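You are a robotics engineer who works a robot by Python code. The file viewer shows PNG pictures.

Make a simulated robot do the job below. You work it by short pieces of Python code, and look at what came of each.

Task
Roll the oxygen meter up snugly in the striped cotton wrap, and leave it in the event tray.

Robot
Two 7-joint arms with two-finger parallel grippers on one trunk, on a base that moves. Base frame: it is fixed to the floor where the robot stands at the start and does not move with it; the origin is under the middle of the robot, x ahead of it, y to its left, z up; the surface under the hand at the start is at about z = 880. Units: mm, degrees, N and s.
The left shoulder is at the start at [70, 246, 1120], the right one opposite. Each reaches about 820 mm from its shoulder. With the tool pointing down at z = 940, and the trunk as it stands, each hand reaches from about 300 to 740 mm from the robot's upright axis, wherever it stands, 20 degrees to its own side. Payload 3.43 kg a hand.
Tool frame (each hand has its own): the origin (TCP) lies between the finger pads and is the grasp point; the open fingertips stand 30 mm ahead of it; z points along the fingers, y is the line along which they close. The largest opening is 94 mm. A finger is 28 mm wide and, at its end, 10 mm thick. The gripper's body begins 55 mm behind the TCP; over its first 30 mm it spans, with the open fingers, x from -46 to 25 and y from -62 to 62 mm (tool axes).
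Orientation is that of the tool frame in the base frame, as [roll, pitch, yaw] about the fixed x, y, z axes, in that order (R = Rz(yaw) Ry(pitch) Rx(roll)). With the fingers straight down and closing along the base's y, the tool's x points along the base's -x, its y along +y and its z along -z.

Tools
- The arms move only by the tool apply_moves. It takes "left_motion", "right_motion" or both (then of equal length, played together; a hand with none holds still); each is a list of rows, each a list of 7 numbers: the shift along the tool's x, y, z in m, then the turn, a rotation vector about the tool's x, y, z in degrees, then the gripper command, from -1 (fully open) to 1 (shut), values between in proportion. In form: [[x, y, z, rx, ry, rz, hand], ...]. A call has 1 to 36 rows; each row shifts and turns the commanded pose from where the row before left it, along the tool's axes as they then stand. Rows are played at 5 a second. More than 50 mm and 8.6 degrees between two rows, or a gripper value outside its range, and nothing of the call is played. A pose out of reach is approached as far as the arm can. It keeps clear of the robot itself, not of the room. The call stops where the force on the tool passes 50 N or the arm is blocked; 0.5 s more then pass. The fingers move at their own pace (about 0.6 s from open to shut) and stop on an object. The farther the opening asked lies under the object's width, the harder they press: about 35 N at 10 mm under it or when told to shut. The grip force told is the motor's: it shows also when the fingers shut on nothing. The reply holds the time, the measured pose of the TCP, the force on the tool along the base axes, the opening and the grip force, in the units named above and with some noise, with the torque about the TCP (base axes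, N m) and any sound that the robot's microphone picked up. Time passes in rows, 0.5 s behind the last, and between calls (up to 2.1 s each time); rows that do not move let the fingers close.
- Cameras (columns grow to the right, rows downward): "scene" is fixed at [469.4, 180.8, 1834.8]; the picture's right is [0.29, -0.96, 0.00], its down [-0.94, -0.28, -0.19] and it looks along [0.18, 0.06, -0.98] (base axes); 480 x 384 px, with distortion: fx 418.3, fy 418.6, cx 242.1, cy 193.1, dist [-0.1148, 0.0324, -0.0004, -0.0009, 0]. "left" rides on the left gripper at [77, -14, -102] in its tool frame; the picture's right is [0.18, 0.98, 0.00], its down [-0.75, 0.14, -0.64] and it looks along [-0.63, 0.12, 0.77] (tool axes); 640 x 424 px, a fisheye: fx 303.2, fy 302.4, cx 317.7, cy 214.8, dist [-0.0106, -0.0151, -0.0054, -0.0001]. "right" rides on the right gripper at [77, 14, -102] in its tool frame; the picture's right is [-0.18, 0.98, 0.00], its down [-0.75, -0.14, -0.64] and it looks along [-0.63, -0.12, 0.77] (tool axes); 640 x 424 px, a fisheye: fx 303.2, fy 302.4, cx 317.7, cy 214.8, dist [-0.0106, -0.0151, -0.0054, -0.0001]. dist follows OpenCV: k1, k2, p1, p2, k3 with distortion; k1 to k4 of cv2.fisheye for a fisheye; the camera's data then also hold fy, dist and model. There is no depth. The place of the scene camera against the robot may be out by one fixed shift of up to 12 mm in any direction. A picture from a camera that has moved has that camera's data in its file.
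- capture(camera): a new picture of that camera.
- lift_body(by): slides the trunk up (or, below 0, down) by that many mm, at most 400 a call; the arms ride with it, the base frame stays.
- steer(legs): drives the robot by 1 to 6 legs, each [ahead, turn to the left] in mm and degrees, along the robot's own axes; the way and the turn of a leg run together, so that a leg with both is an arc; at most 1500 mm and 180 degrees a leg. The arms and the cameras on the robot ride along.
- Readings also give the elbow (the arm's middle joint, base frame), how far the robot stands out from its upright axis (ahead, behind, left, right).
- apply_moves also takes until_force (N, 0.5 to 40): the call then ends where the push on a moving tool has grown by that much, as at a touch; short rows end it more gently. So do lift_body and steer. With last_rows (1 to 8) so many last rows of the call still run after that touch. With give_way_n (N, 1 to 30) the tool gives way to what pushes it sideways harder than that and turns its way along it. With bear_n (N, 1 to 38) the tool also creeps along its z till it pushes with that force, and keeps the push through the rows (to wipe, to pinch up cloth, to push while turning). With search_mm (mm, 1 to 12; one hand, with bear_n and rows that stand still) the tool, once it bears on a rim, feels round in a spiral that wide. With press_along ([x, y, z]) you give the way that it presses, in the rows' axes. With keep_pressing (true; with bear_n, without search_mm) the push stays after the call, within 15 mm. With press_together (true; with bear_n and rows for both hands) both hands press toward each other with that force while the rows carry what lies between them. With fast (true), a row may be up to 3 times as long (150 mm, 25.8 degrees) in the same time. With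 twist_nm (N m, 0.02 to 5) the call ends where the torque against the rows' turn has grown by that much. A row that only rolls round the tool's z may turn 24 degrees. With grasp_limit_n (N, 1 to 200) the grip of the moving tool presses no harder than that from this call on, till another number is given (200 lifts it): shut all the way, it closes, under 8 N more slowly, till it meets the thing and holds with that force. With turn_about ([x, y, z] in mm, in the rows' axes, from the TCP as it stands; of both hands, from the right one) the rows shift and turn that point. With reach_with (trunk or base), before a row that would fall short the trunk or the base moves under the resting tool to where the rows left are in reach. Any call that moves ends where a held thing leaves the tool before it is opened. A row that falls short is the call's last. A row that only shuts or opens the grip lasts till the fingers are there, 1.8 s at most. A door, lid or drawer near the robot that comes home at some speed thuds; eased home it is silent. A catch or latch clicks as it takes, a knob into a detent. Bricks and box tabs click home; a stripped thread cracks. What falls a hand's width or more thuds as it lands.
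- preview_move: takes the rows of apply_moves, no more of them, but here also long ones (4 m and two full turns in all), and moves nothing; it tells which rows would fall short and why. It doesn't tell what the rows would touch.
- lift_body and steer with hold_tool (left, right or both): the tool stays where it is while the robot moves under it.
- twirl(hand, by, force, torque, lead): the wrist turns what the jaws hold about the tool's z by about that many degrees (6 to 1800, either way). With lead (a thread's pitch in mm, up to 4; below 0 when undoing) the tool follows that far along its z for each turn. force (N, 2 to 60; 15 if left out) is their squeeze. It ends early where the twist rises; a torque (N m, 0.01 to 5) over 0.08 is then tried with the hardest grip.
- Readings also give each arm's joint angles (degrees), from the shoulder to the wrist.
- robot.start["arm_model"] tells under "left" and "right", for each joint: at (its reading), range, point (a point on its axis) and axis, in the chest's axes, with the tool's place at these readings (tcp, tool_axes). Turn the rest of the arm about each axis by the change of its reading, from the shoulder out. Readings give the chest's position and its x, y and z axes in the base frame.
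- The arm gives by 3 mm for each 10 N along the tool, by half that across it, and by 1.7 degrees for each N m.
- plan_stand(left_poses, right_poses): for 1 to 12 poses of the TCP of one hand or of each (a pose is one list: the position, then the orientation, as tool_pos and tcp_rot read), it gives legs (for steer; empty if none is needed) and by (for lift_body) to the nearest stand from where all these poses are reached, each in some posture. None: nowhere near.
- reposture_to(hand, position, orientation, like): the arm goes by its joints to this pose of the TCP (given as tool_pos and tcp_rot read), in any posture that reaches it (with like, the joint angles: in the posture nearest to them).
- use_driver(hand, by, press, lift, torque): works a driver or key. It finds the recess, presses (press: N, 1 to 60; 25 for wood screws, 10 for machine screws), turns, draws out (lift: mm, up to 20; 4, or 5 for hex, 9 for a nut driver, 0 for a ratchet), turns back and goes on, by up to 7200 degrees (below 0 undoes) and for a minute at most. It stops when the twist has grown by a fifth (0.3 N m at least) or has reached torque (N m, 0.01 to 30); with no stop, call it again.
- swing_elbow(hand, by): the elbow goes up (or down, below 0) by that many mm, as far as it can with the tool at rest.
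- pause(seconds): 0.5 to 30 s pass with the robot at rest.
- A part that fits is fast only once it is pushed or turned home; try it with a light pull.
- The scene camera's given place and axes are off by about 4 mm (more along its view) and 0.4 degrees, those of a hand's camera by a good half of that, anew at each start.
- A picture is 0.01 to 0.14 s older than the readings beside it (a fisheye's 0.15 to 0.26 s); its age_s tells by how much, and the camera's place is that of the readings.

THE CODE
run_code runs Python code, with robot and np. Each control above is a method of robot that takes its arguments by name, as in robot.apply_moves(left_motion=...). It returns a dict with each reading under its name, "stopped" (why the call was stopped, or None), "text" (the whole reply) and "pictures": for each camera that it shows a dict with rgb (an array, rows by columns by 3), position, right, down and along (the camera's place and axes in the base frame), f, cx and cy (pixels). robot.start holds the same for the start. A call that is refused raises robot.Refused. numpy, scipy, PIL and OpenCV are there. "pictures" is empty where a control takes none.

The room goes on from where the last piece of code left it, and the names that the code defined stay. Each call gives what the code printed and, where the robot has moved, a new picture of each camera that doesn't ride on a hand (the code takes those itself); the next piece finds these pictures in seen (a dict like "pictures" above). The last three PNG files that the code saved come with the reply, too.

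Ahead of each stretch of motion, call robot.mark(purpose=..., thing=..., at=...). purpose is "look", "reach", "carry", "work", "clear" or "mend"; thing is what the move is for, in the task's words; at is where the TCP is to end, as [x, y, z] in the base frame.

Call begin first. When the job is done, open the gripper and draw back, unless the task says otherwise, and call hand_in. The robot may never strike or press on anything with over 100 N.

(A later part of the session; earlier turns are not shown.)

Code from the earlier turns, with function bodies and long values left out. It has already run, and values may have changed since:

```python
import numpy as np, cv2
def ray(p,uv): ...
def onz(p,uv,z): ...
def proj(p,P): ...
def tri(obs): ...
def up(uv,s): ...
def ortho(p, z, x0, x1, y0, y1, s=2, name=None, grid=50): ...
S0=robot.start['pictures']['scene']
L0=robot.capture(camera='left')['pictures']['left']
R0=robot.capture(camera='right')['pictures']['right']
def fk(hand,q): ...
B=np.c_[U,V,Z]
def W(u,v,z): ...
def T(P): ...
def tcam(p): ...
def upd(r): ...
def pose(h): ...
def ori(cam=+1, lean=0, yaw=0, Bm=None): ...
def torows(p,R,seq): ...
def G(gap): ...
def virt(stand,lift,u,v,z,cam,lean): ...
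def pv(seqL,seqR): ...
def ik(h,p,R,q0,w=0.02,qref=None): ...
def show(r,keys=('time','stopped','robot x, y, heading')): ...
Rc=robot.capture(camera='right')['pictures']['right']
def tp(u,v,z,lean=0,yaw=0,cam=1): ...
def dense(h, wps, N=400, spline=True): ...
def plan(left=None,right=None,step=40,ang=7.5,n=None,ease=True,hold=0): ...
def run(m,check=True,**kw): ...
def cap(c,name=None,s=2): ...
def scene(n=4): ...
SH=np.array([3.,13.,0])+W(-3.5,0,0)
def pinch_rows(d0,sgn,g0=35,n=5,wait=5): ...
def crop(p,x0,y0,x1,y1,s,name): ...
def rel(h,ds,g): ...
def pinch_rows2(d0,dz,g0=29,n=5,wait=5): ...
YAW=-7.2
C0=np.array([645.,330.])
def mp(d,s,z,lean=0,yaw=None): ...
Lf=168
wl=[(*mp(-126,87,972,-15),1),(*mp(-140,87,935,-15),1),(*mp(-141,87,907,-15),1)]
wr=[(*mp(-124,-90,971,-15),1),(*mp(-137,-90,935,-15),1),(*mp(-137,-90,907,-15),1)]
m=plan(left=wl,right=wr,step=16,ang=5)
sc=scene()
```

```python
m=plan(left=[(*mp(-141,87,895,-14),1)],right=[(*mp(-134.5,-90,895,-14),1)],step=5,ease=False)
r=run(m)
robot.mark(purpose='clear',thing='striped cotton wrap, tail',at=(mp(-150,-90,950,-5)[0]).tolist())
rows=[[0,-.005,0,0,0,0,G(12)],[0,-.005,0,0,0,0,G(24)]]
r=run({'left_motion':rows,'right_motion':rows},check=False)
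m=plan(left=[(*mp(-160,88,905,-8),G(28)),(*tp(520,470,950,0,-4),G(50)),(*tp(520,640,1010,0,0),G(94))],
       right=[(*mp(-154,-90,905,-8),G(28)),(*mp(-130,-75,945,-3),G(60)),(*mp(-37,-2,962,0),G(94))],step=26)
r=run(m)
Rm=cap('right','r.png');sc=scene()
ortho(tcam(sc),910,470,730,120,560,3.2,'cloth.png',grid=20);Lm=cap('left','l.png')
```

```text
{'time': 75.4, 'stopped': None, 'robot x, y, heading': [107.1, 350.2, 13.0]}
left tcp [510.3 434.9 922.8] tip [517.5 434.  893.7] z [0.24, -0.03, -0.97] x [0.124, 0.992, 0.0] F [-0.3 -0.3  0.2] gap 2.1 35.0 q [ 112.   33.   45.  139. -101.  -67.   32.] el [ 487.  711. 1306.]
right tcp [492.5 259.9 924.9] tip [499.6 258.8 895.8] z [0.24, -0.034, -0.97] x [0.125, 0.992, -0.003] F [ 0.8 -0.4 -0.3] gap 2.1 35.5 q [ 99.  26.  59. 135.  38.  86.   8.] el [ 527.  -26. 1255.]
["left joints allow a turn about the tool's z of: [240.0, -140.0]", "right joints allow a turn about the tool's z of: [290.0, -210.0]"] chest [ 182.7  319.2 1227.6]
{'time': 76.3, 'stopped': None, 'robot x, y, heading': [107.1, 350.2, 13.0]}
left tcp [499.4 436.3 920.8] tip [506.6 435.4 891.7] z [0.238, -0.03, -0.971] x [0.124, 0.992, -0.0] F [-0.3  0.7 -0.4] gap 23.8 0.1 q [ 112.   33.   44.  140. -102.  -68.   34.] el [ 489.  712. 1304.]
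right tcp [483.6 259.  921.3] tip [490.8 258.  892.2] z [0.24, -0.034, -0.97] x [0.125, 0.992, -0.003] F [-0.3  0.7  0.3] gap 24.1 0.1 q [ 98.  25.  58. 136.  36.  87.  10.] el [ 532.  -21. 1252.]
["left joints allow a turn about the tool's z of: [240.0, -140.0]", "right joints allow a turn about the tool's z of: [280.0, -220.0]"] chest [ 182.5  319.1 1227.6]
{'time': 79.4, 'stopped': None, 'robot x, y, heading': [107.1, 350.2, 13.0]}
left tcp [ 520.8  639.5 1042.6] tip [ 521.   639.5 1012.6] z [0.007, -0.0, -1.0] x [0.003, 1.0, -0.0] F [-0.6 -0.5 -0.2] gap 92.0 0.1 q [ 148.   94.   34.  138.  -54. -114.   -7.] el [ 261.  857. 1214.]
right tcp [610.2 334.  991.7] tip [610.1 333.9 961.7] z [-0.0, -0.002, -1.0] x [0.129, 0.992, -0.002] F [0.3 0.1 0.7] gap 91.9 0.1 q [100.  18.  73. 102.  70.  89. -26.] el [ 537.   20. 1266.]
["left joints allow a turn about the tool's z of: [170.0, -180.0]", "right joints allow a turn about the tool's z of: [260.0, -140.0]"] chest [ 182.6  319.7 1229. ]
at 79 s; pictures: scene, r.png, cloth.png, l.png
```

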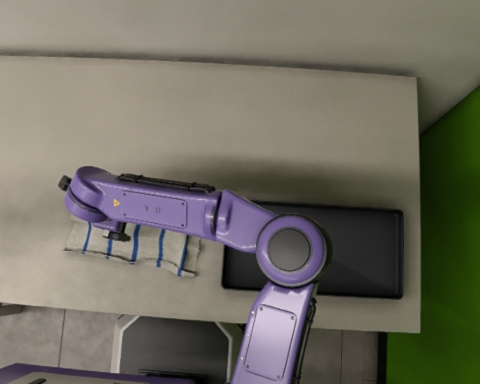

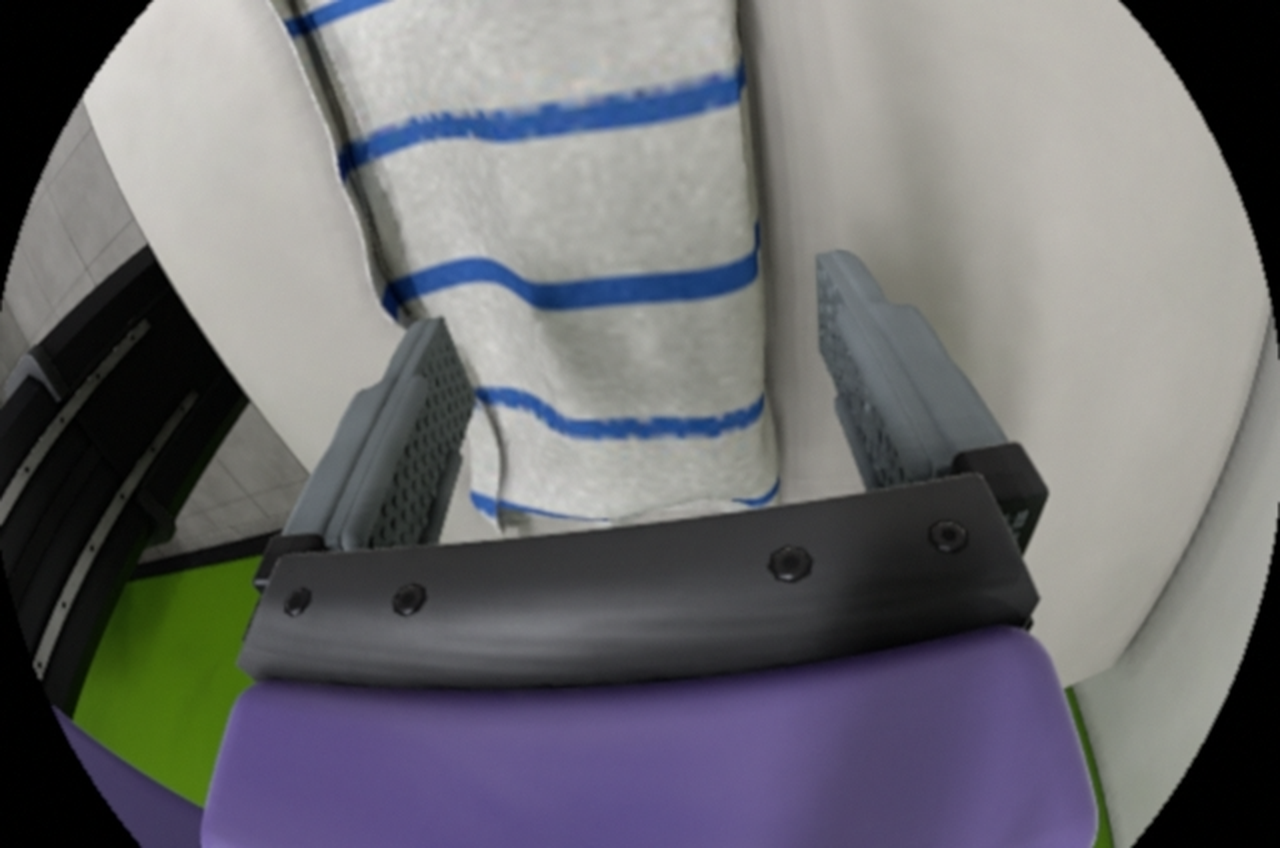

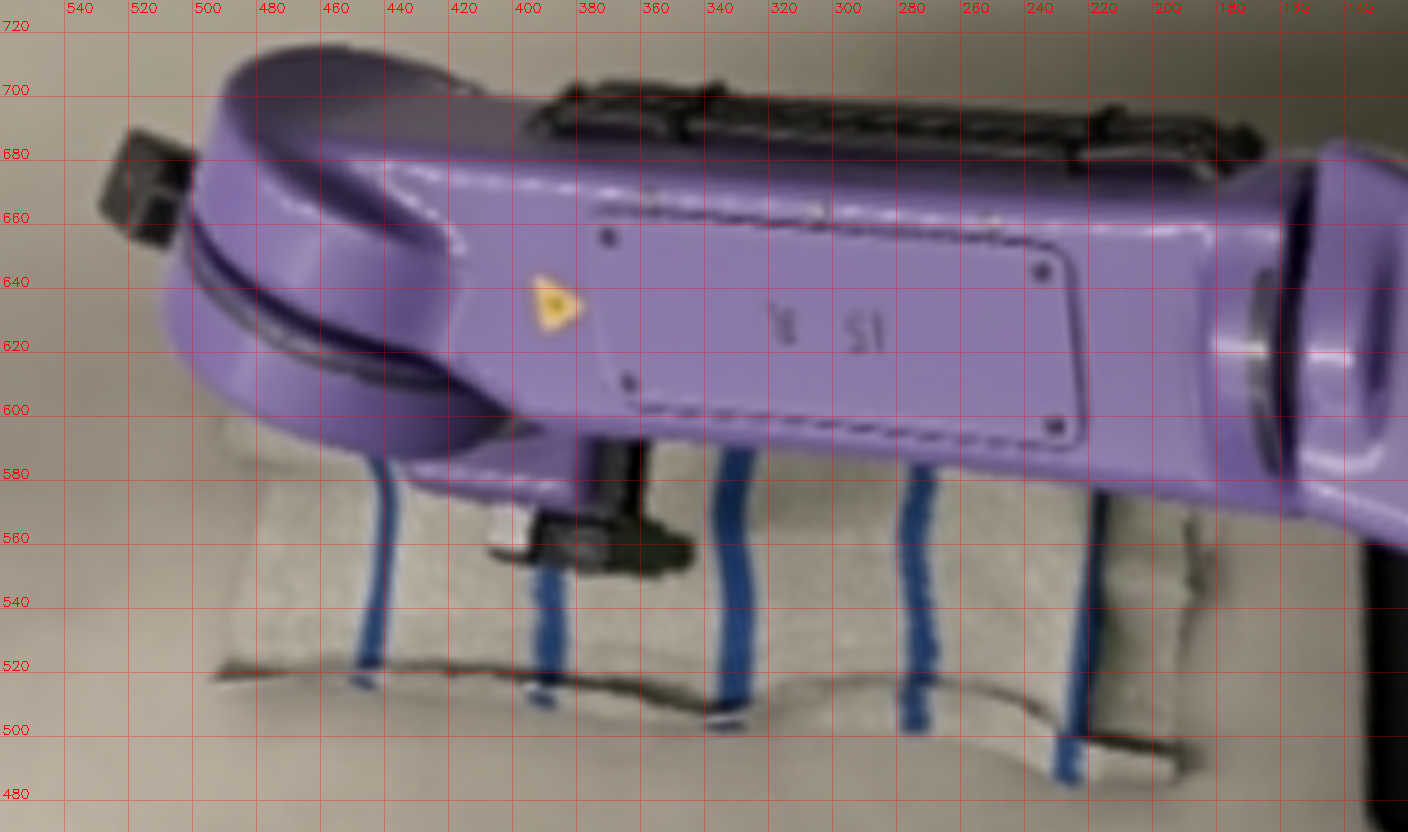

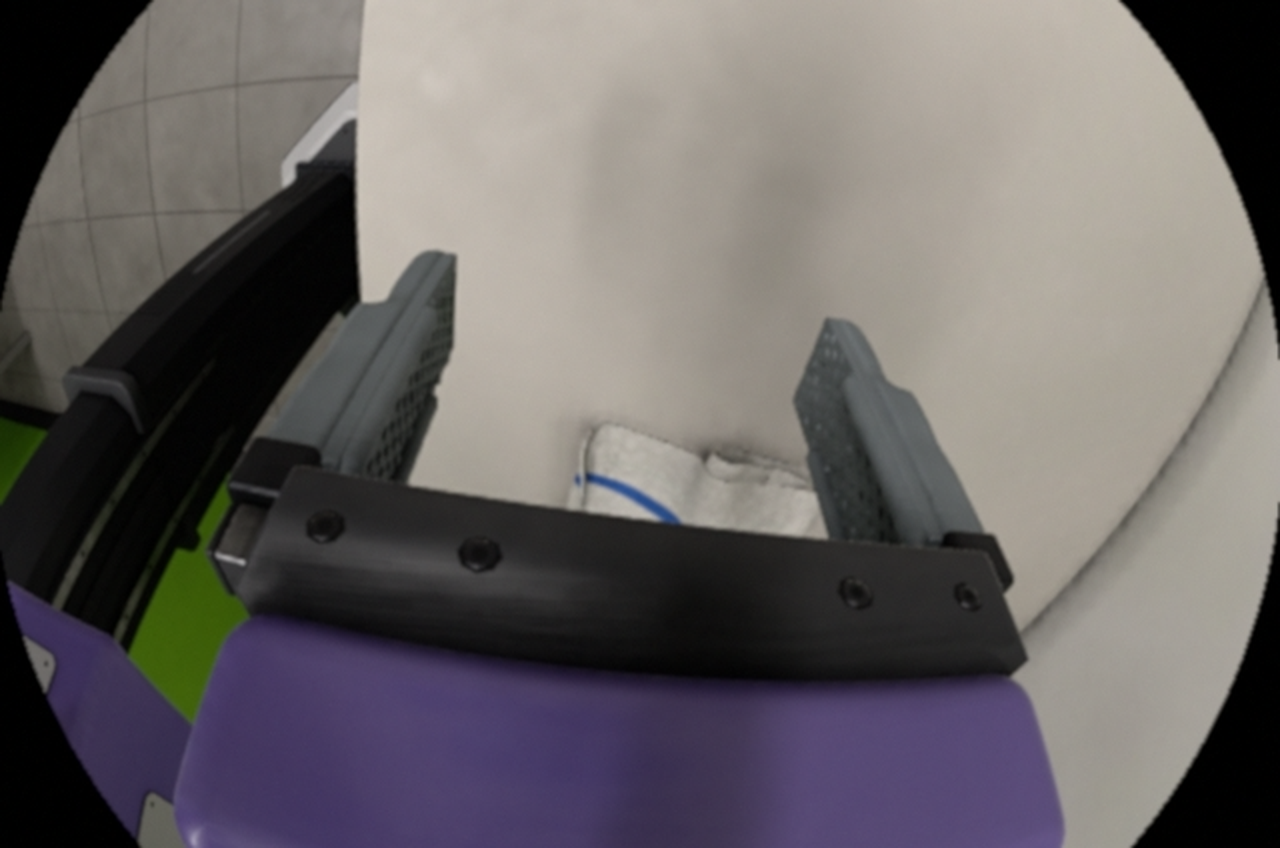

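```python
ortho(tcam(Rm),912,490,700,200,430,4.5,'o_r.png',grid=20)
# tray: rim corners from the start pictures
St=dict(S0);St['position']=S0['position']+SH
print('rim near-left',tri([(St,up((670,862),3)),(R0,up((972,209),2)),(L0,up((376,111),2))])[0]@B)
for z in (880,905,910,915):
    print(z,T(onz(St,up([(668,864),(684,599),(1211,629),(1209,895)],3),z)).round()[:,:2].tolist())
for z in (905,915): ortho(tcam(Rc),z,440,700,-300,170,2.6,'t%d.png'%z,grid=20)
```

```text
rim near-left [469.6 132.  891.9]
880 [[466.0, 131.0], [668.0, 136.0], [676.0, -277.0], [472.0, -279.0]]
905 [[467.0, 129.0], [663.0, 134.0], [671.0, -268.0], [472.0, -270.0]]
910 [[467.0, 129.0], [662.0, 134.0], [670.0, -266.0], [473.0, -268.0]]
915 [[468.0, 129.0], [661.0, 134.0], [669.0, -264.0], [473.0, -266.0]]
at 79 s; pictures: o_r.png, t905.png, t915.png
```

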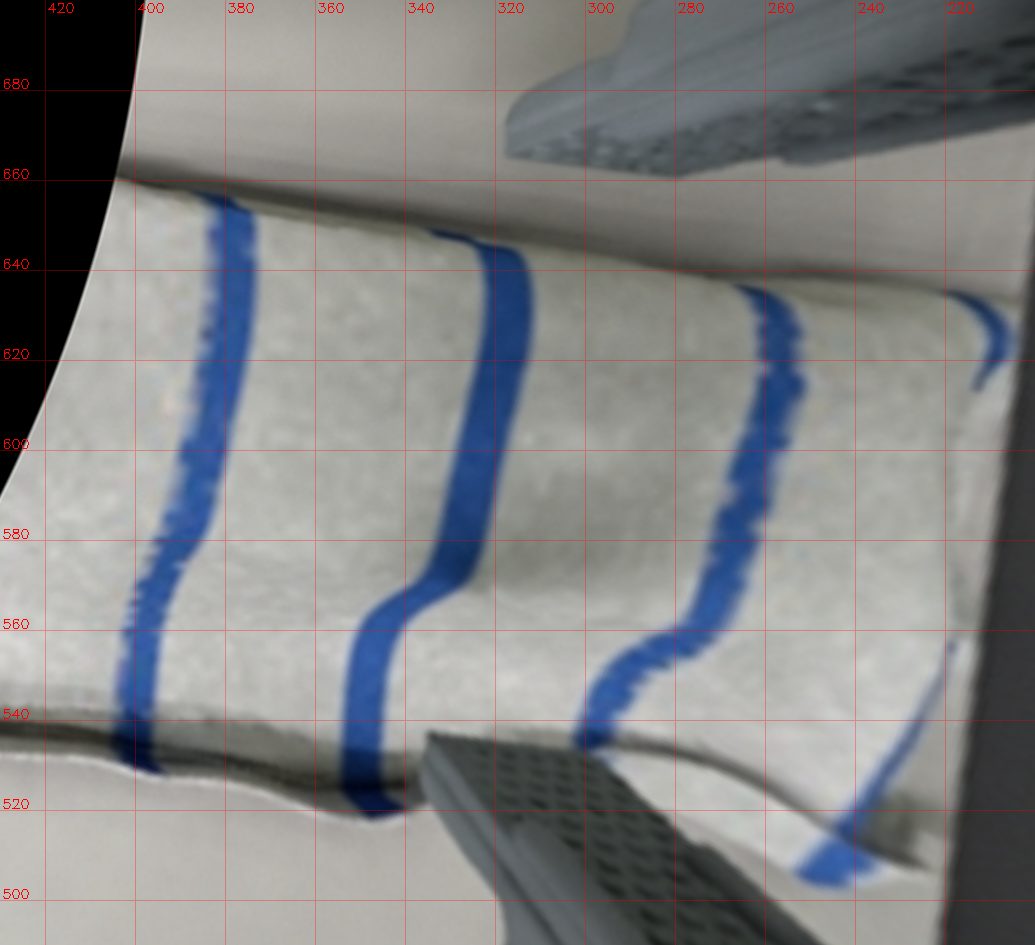

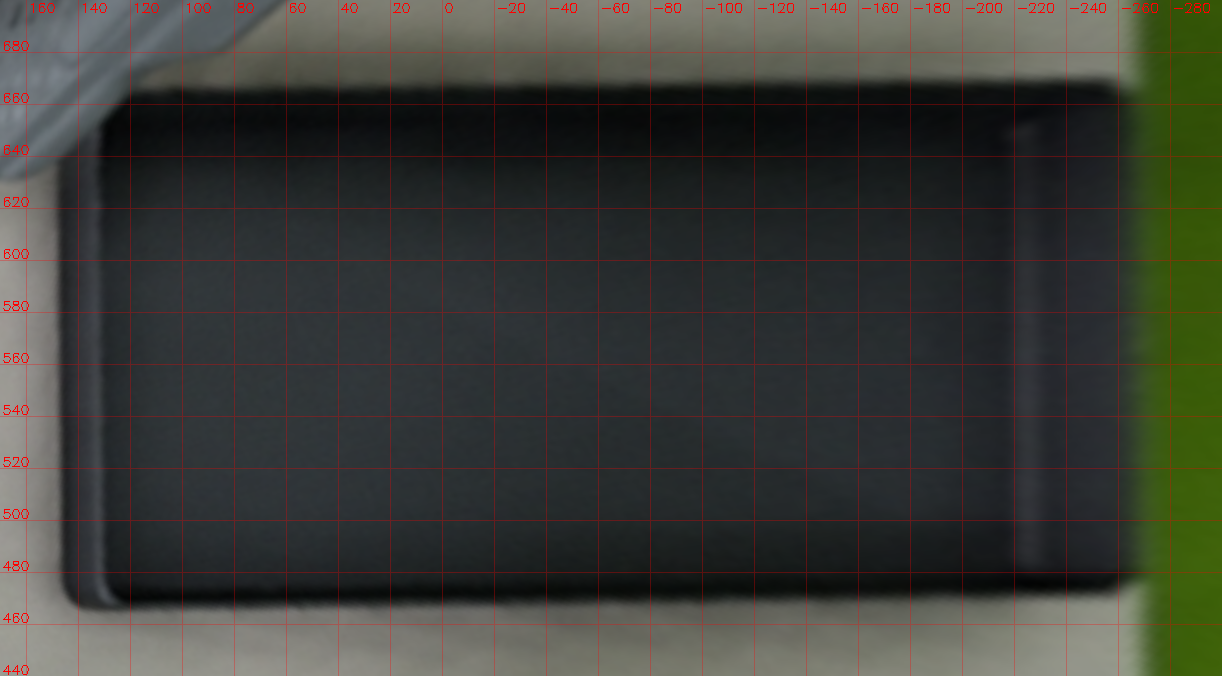

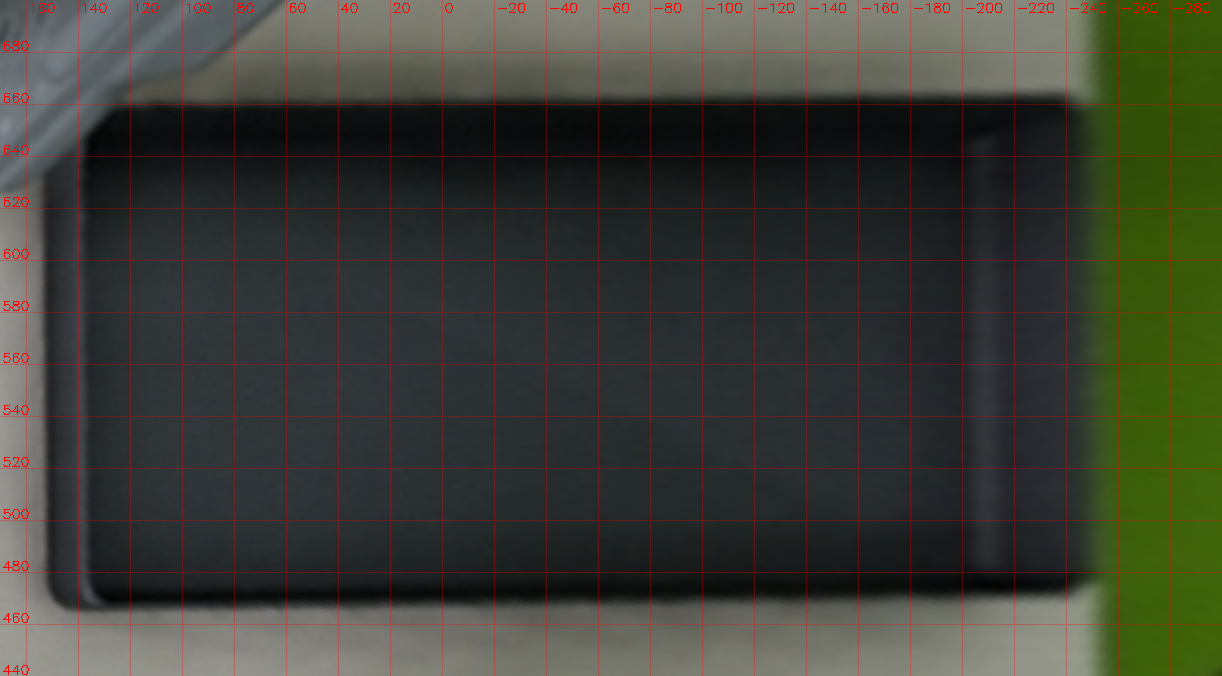

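```python
robot.mark(purpose='reach',thing='wrapped oxygen meter',at=W(611.5,331,919).tolist())
m=plan(right=[(*tp(612,331,925,0,-9),-1),(*tp(612,331,889,0,-9),-1)],step=14)
r=run(m)
Rm=cap('right','r0.png')
r=run({'right_motion':[[0,0,0,0,0,0,G(g)] for g in(86,78,70,58,58)]},check=False)
Rm=cap('right','r.png')
```

```text
{'time': 81.4, 'stopped': None, 'robot x, y, heading': [107.1, 350.2, 13.0]}
left tcp [ 520.8  639.9 1042.4] tip [ 520.9  640.1 1012.4] z [0.005, 0.003, -1.0] x [0.0, 1.0, 0.003] F [-0.1  0.8 -0.8] gap 92.0 0.0 q [ 148.   94.   34.  138.  -54. -114.   -7.] el [ 260.  851. 1213.]
right tcp [608.9 331.7 920.3] tip [608.9 331.6 890.3] z [-0.0, -0.002, -1.0] x [0.158, 0.987, -0.002] F [0.3 0.1 0.8] gap 91.9 0.0 q [ 92.  16.  69.  99.  66.  82. -21.] el [ 543.   26. 1231.]
["right joints allow a turn about the tool's z of: [270.0, -150.0]"] chest [ 182.6  319.8 1229. ]
{'time': 83.4, 'stopped': None, 'robot x, y, heading': [107.1, 350.2, 13.0]}
left tcp [ 520.7  640.  1042.4] tip [ 520.8  640.1 1012.4] z [0.005, 0.003, -1.0] x [0.0, 1.0, 0.003] F [-0.2 -0.9 -0.4] gap 92.0 0.1 q [ 148.   94.   34.  138.  -54. -114.   -7.] el [ 260.  851. 1213.]
right tcp [609.4 331.7 919.9] tip [609.4 331.6 889.9] z [-0.001, -0.003, -1.0] x [0.158, 0.987, -0.003] F [-0.6  0.7  1. ] gap 70.8 34.8 q [ 92.  16.  69.  99.  66.  82. -21.] el [ 540.   25. 1231.]
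["right joints allow a turn about the tool's z of: [270.0, -150.0]"] chest [ 182.5  319.9 1229. ]
at 83 s; pictures: scene, r0.png, r.png
```

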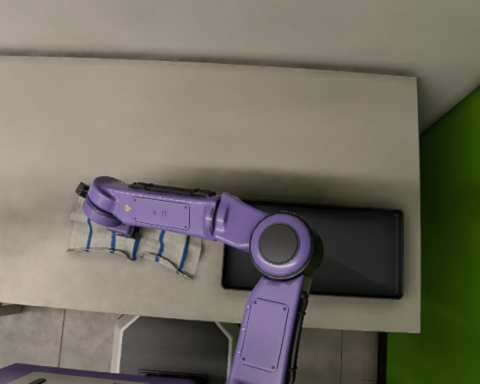

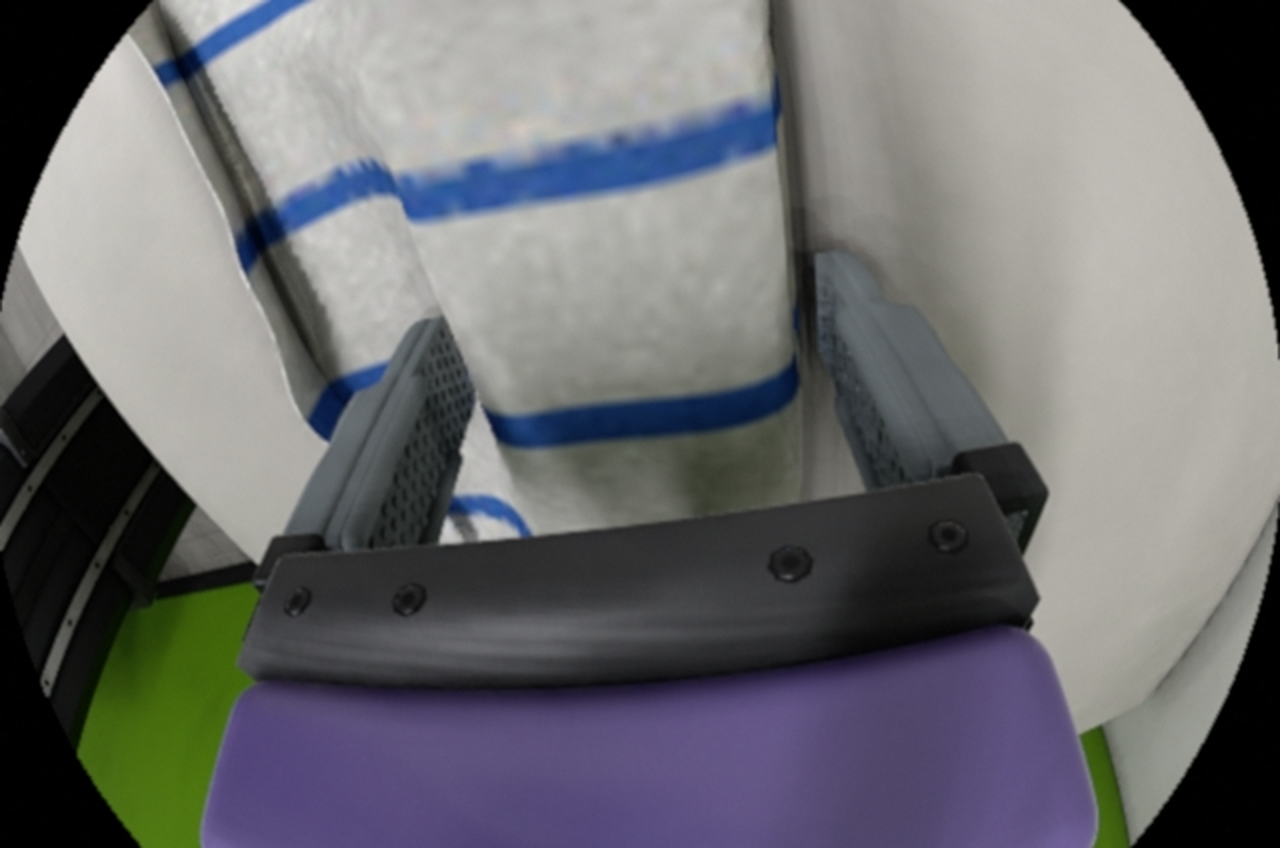

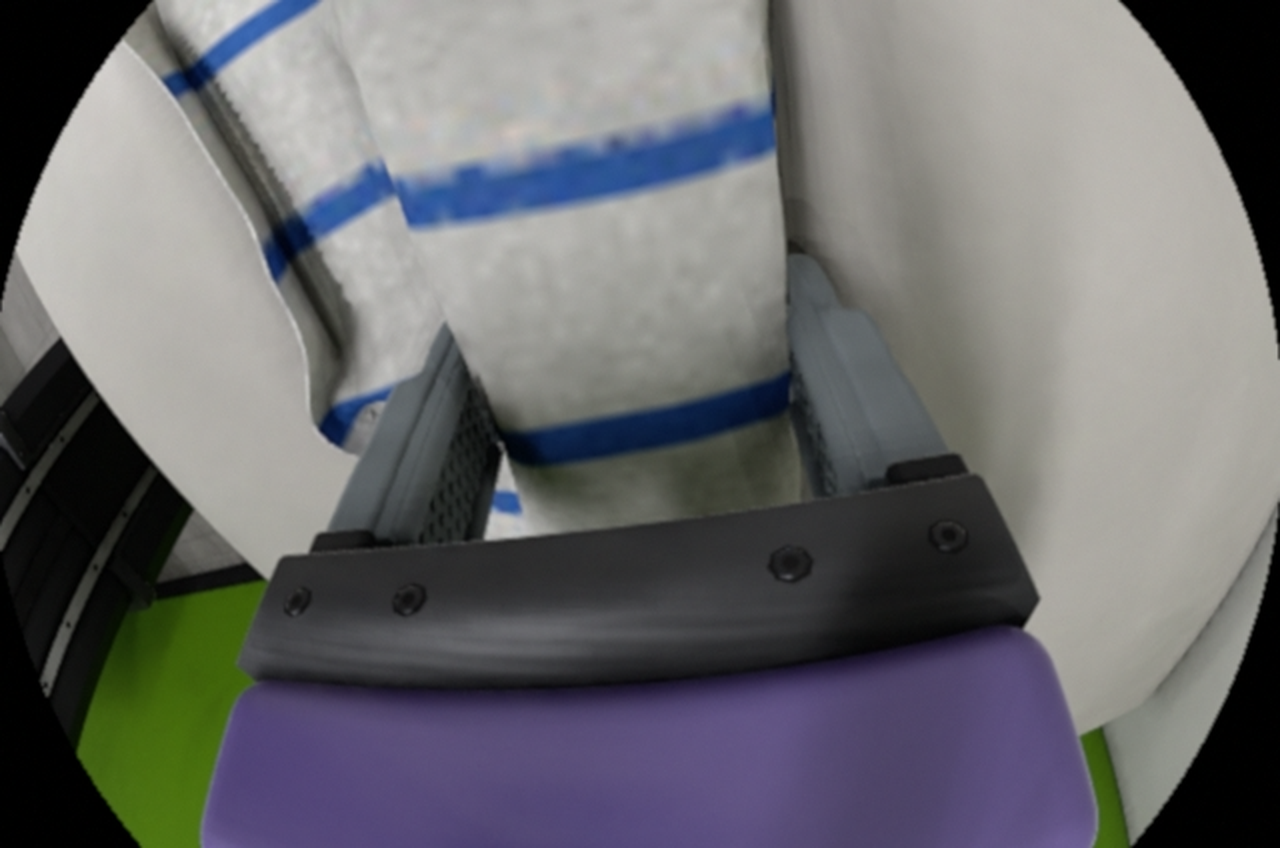

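```python
robot.mark(purpose='carry',thing='wrapped oxygen meter',at=W(556,-68,923).tolist())
m=plan(right=[(*tp(609,331.6,940,0,-9),G(58)),(*tp(614,318,1005,0,-7),G(58))],step=16)
r=run(m)
Rm=cap('right','r.png');sc=scene()
ortho(tcam(sc),990,470,730,120,560,3.2,'cloth.png',grid=20);Lm=cap('left','l.png')
```

```text
{'time': 85.9, 'stopped': None, 'robot x, y, heading': [107.1, 350.2, 13.0]}
left tcp [ 521.1  639.9 1042.3] tip [ 521.2  640.  1012.3] z [0.005, 0.003, -1.0] x [0.0, 1.0, 0.003] F [ 0.3 -0.9 -0.7] gap 92.0 0.1 q [ 148.   94.   34.  138.  -54. -114.   -7.] el [ 260.  851. 1213.]
right tcp [ 613.4  318.  1032.6] tip [ 613.5  318.3 1002.6] z [0.001, 0.009, -1.0] x [0.125, 0.992, 0.009] F [ 0.7 -0.5 -2.9] gap 70.8 35.0 q [105.  22.  75. 104.  74.  92. -30.] el [ 529.    1. 1292.]
["right joints allow a turn about the tool's z of: [250.0, -140.0]"] chest [ 182.8  319.8 1229. ]
at 87 s; pictures: scene, r.png, cloth.png, l.png
```

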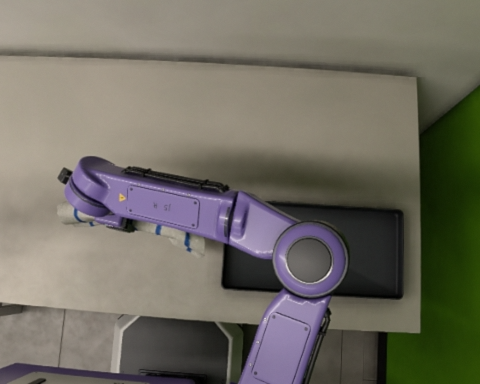

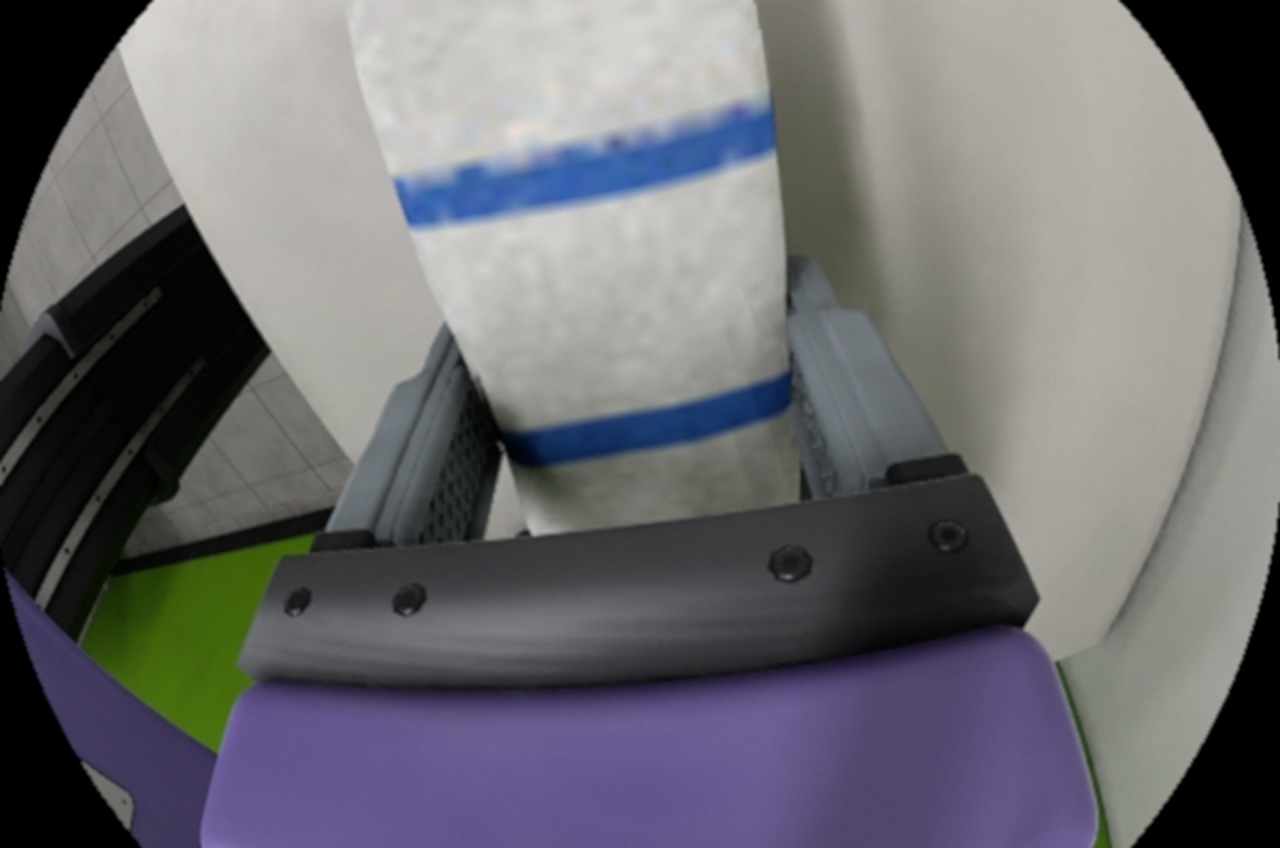

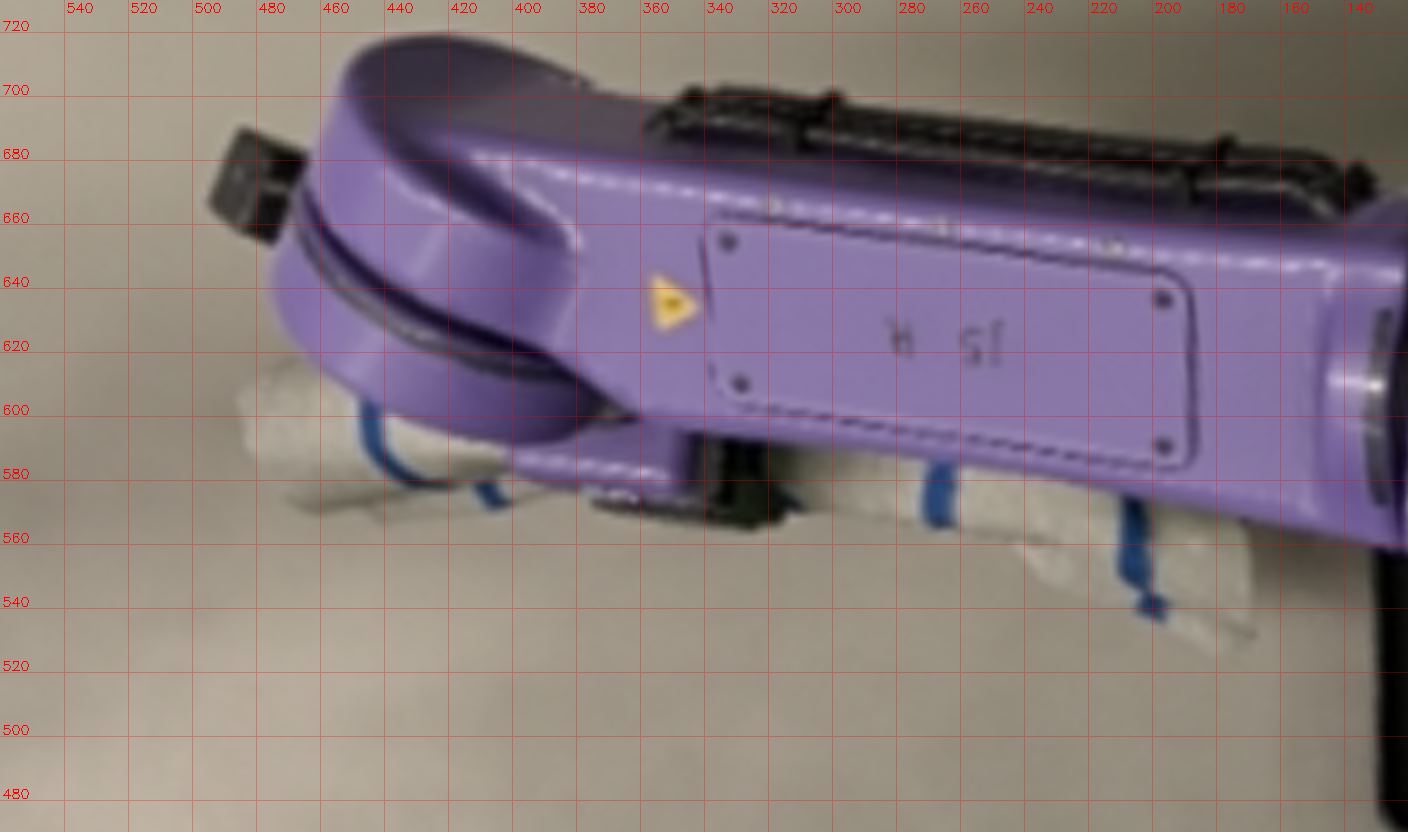

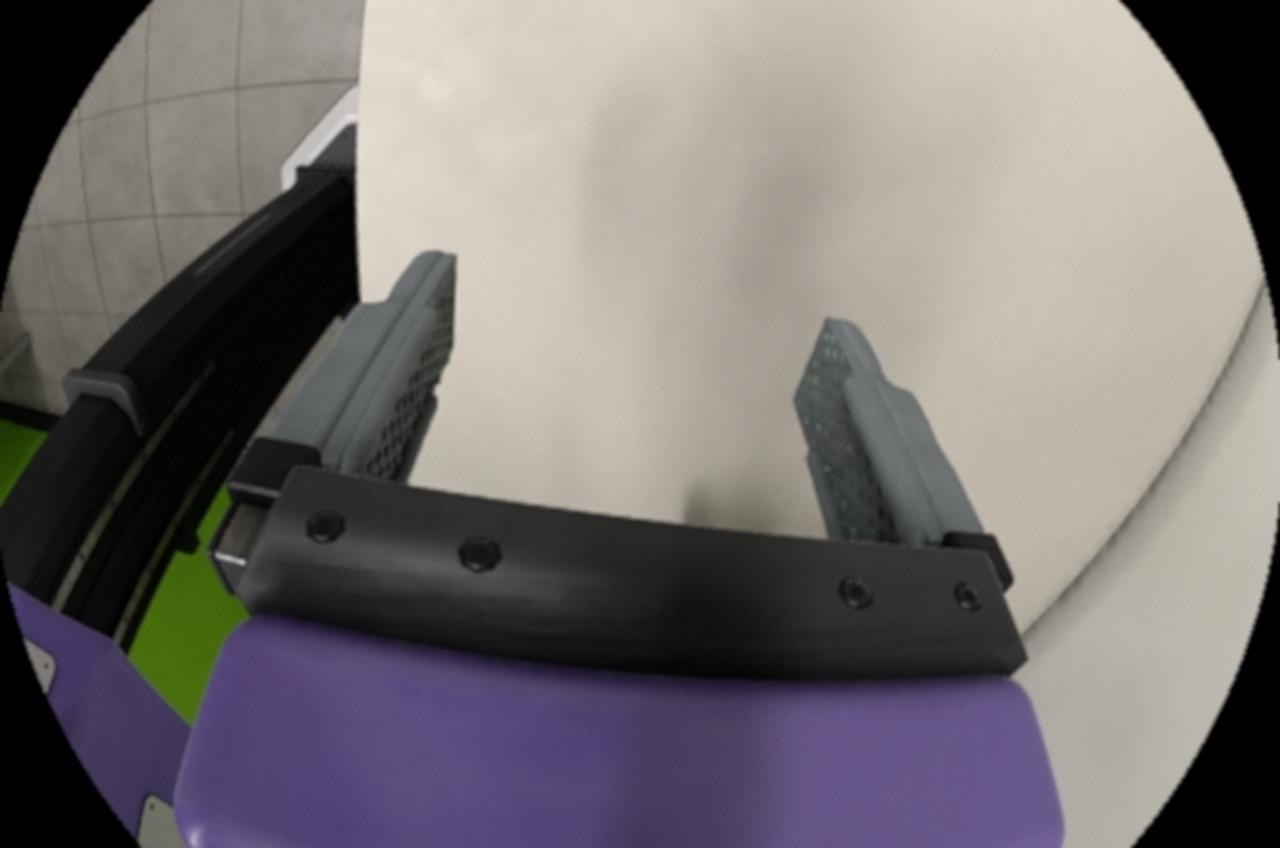

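```python
m=plan(right=[(*tp(650,130,1008,0,-3),G(58)),(*tp(676,-45,1000,0,.7),G(58)),(*tp(679,-71,975,0,.7),G(58))],step=30)
r=run(m)
Rm=cap('right','r.png');sc=scene()
ortho(tcam(sc),905,440,760,-300,170,3,'cloth.png',grid=20);
```

```text
{'time': 90.9, 'stopped': None, 'robot x, y, heading': [107.1, 350.2, 13.0]}
left tcp [ 521.3  639.5 1042.3] tip [ 521.5  639.6 1012.3] z [0.005, 0.003, -1.0] x [0.0, 1.0, 0.003] F [-0.6  0.2 -0.3] gap 92.0 0.1 q [ 148.   94.   34.  138.  -54. -114.   -7.] el [ 260.  851. 1213.]
right tcp [ 682.5  -71.6 1009.6] tip [682.6 -71.9 979.6] z [0.002, -0.009, -1.0] x [-0.014, 1.0, -0.009] F [ 0.6  0.4 -3.2] gap 70.8 34.8 q [116.  70.  54.  99.  69.  93. -92.] el [ 378. -191. 1266.]
["right joints allow a turn about the tool's z of: [270.0, -80.0]"] chest [ 183.   319.1 1228.6]
at 91 s; pictures: scene, r.png, cloth.png
```

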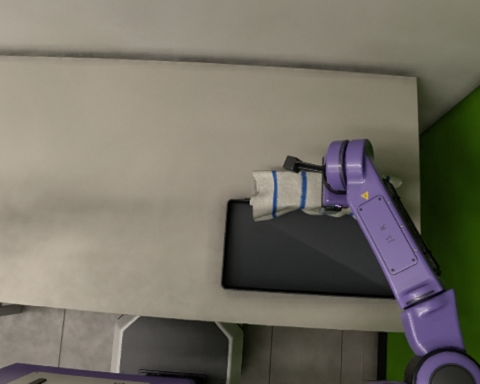

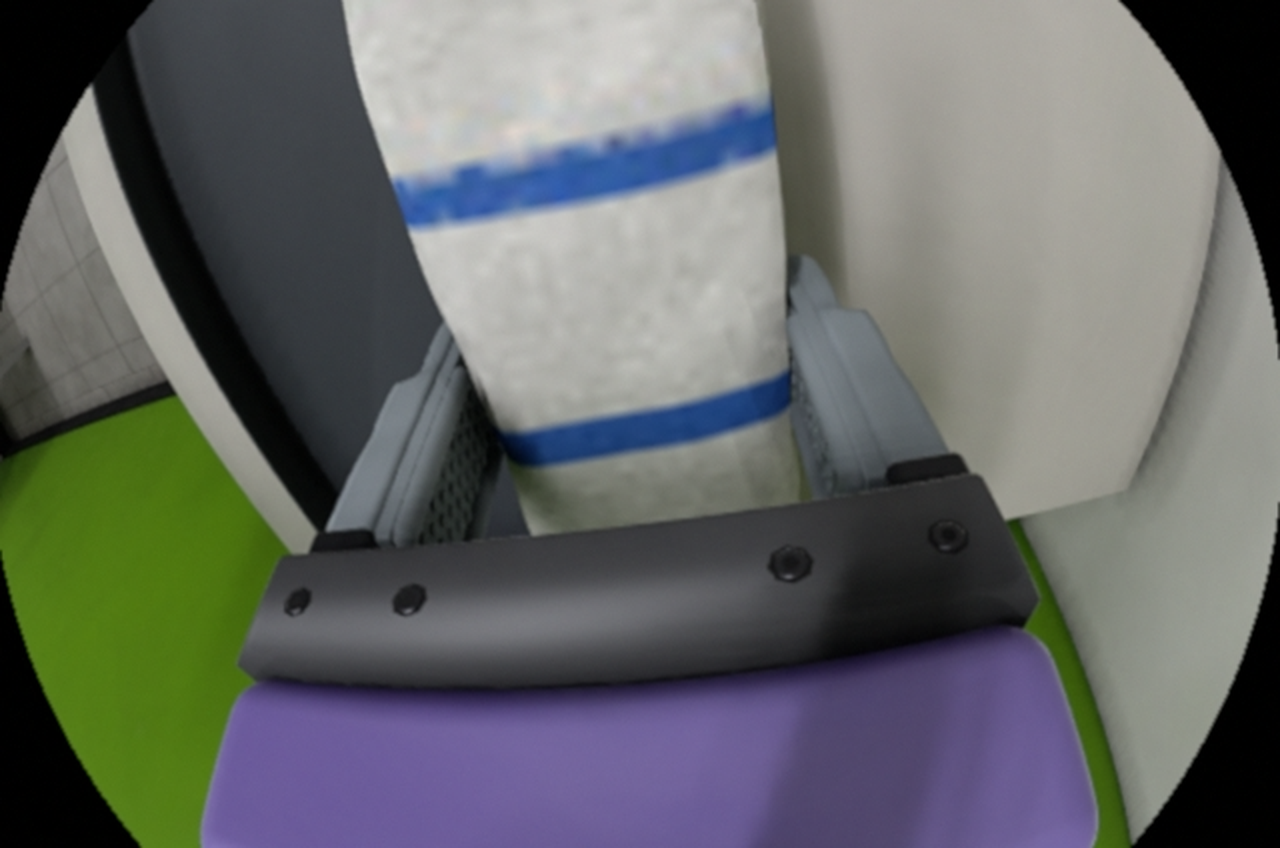

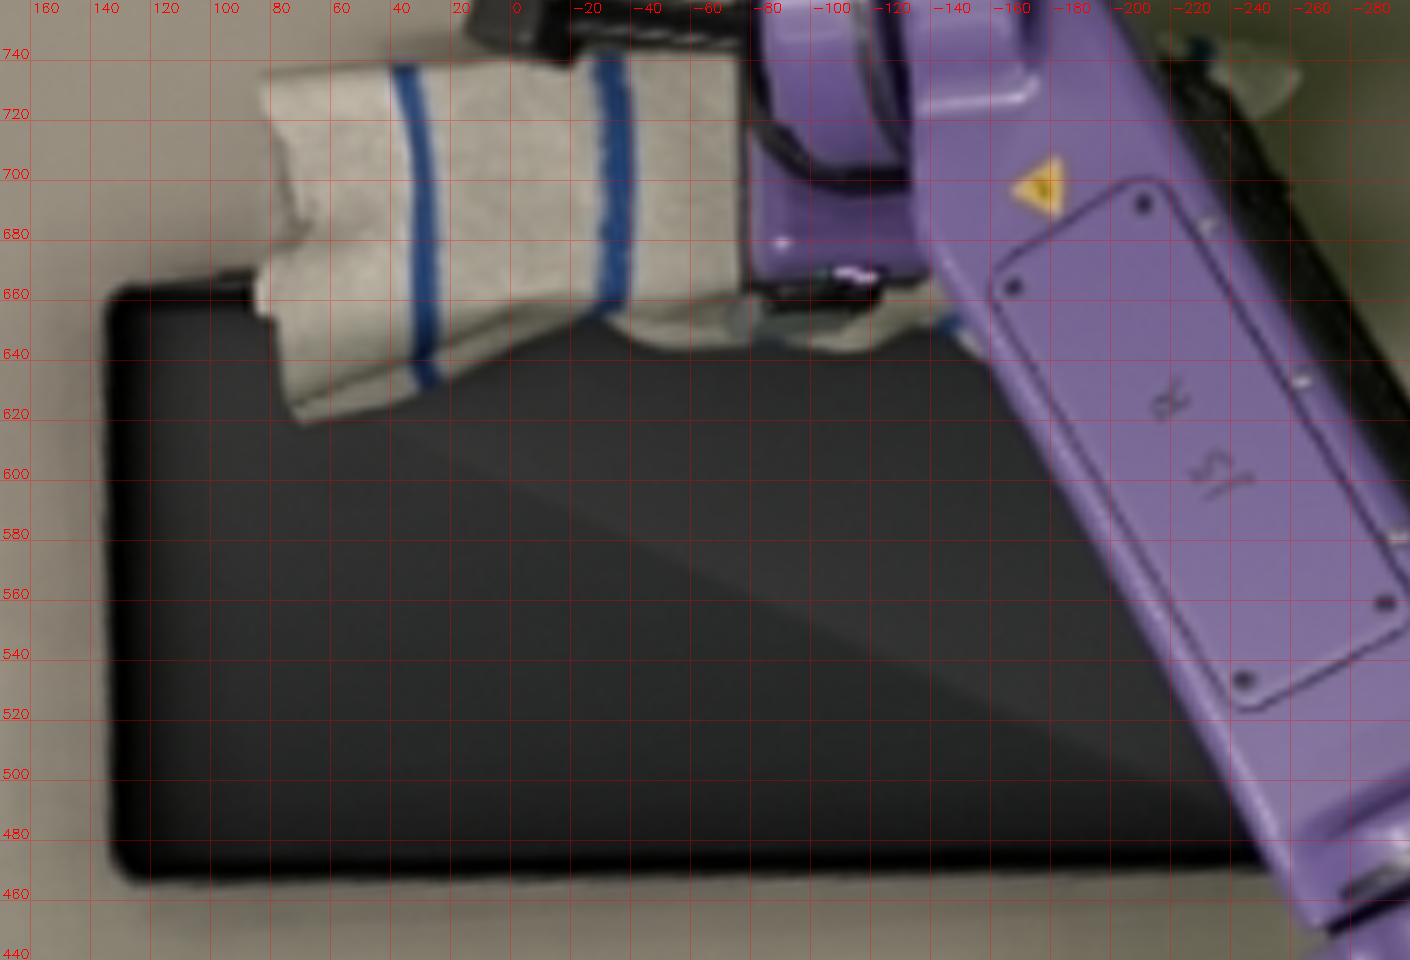

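```python
wp=[(677,950),(655,932),(615,922),(582,907),(550,900)]
m=plan(right=[(*tp(u,-70,z,0,.7),G(58)) for u,z in wp],step=10)
print(len(m['right_motion']))
r=run(m)
Rm=cap('right','r.png');sc=scene()
ortho(tcam(sc),905,440,760,-300,170,3,'cloth.png',grid=20);
```

```text
19
{'time': 95.5, 'stopped': None, 'robot x, y, heading': [107.1, 350.2, 13.0]}
left tcp [ 521.1  639.6 1042.3] tip [ 521.3  639.7 1012.3] z [0.005, 0.003, -1.0] x [0.0, 1.0, 0.003] F [ 0.7  0.9 -0.4] gap 92.0 0.0 q [ 148.   94.   34.  138.  -54. -114.   -7.] el [ 260.  851. 1213.]
right tcp [550.8 -71.7 929.4] tip [550.8 -71.6 899.4] z [0.002, 0.002, -1.0] x [-0.014, 1.0, 0.002] F [ 0.2 -0.  -3.1] gap 70.8 34.9 q [114.  96.  48. 124.  50.  91. -86.] el [ 257. -214. 1207.]
["right joints allow a turn about the tool's z of: [260.0, -80.0]"] chest [ 182.7  319.3 1228.6]
at 95 s; pictures: scene, r.png, cloth.png
```

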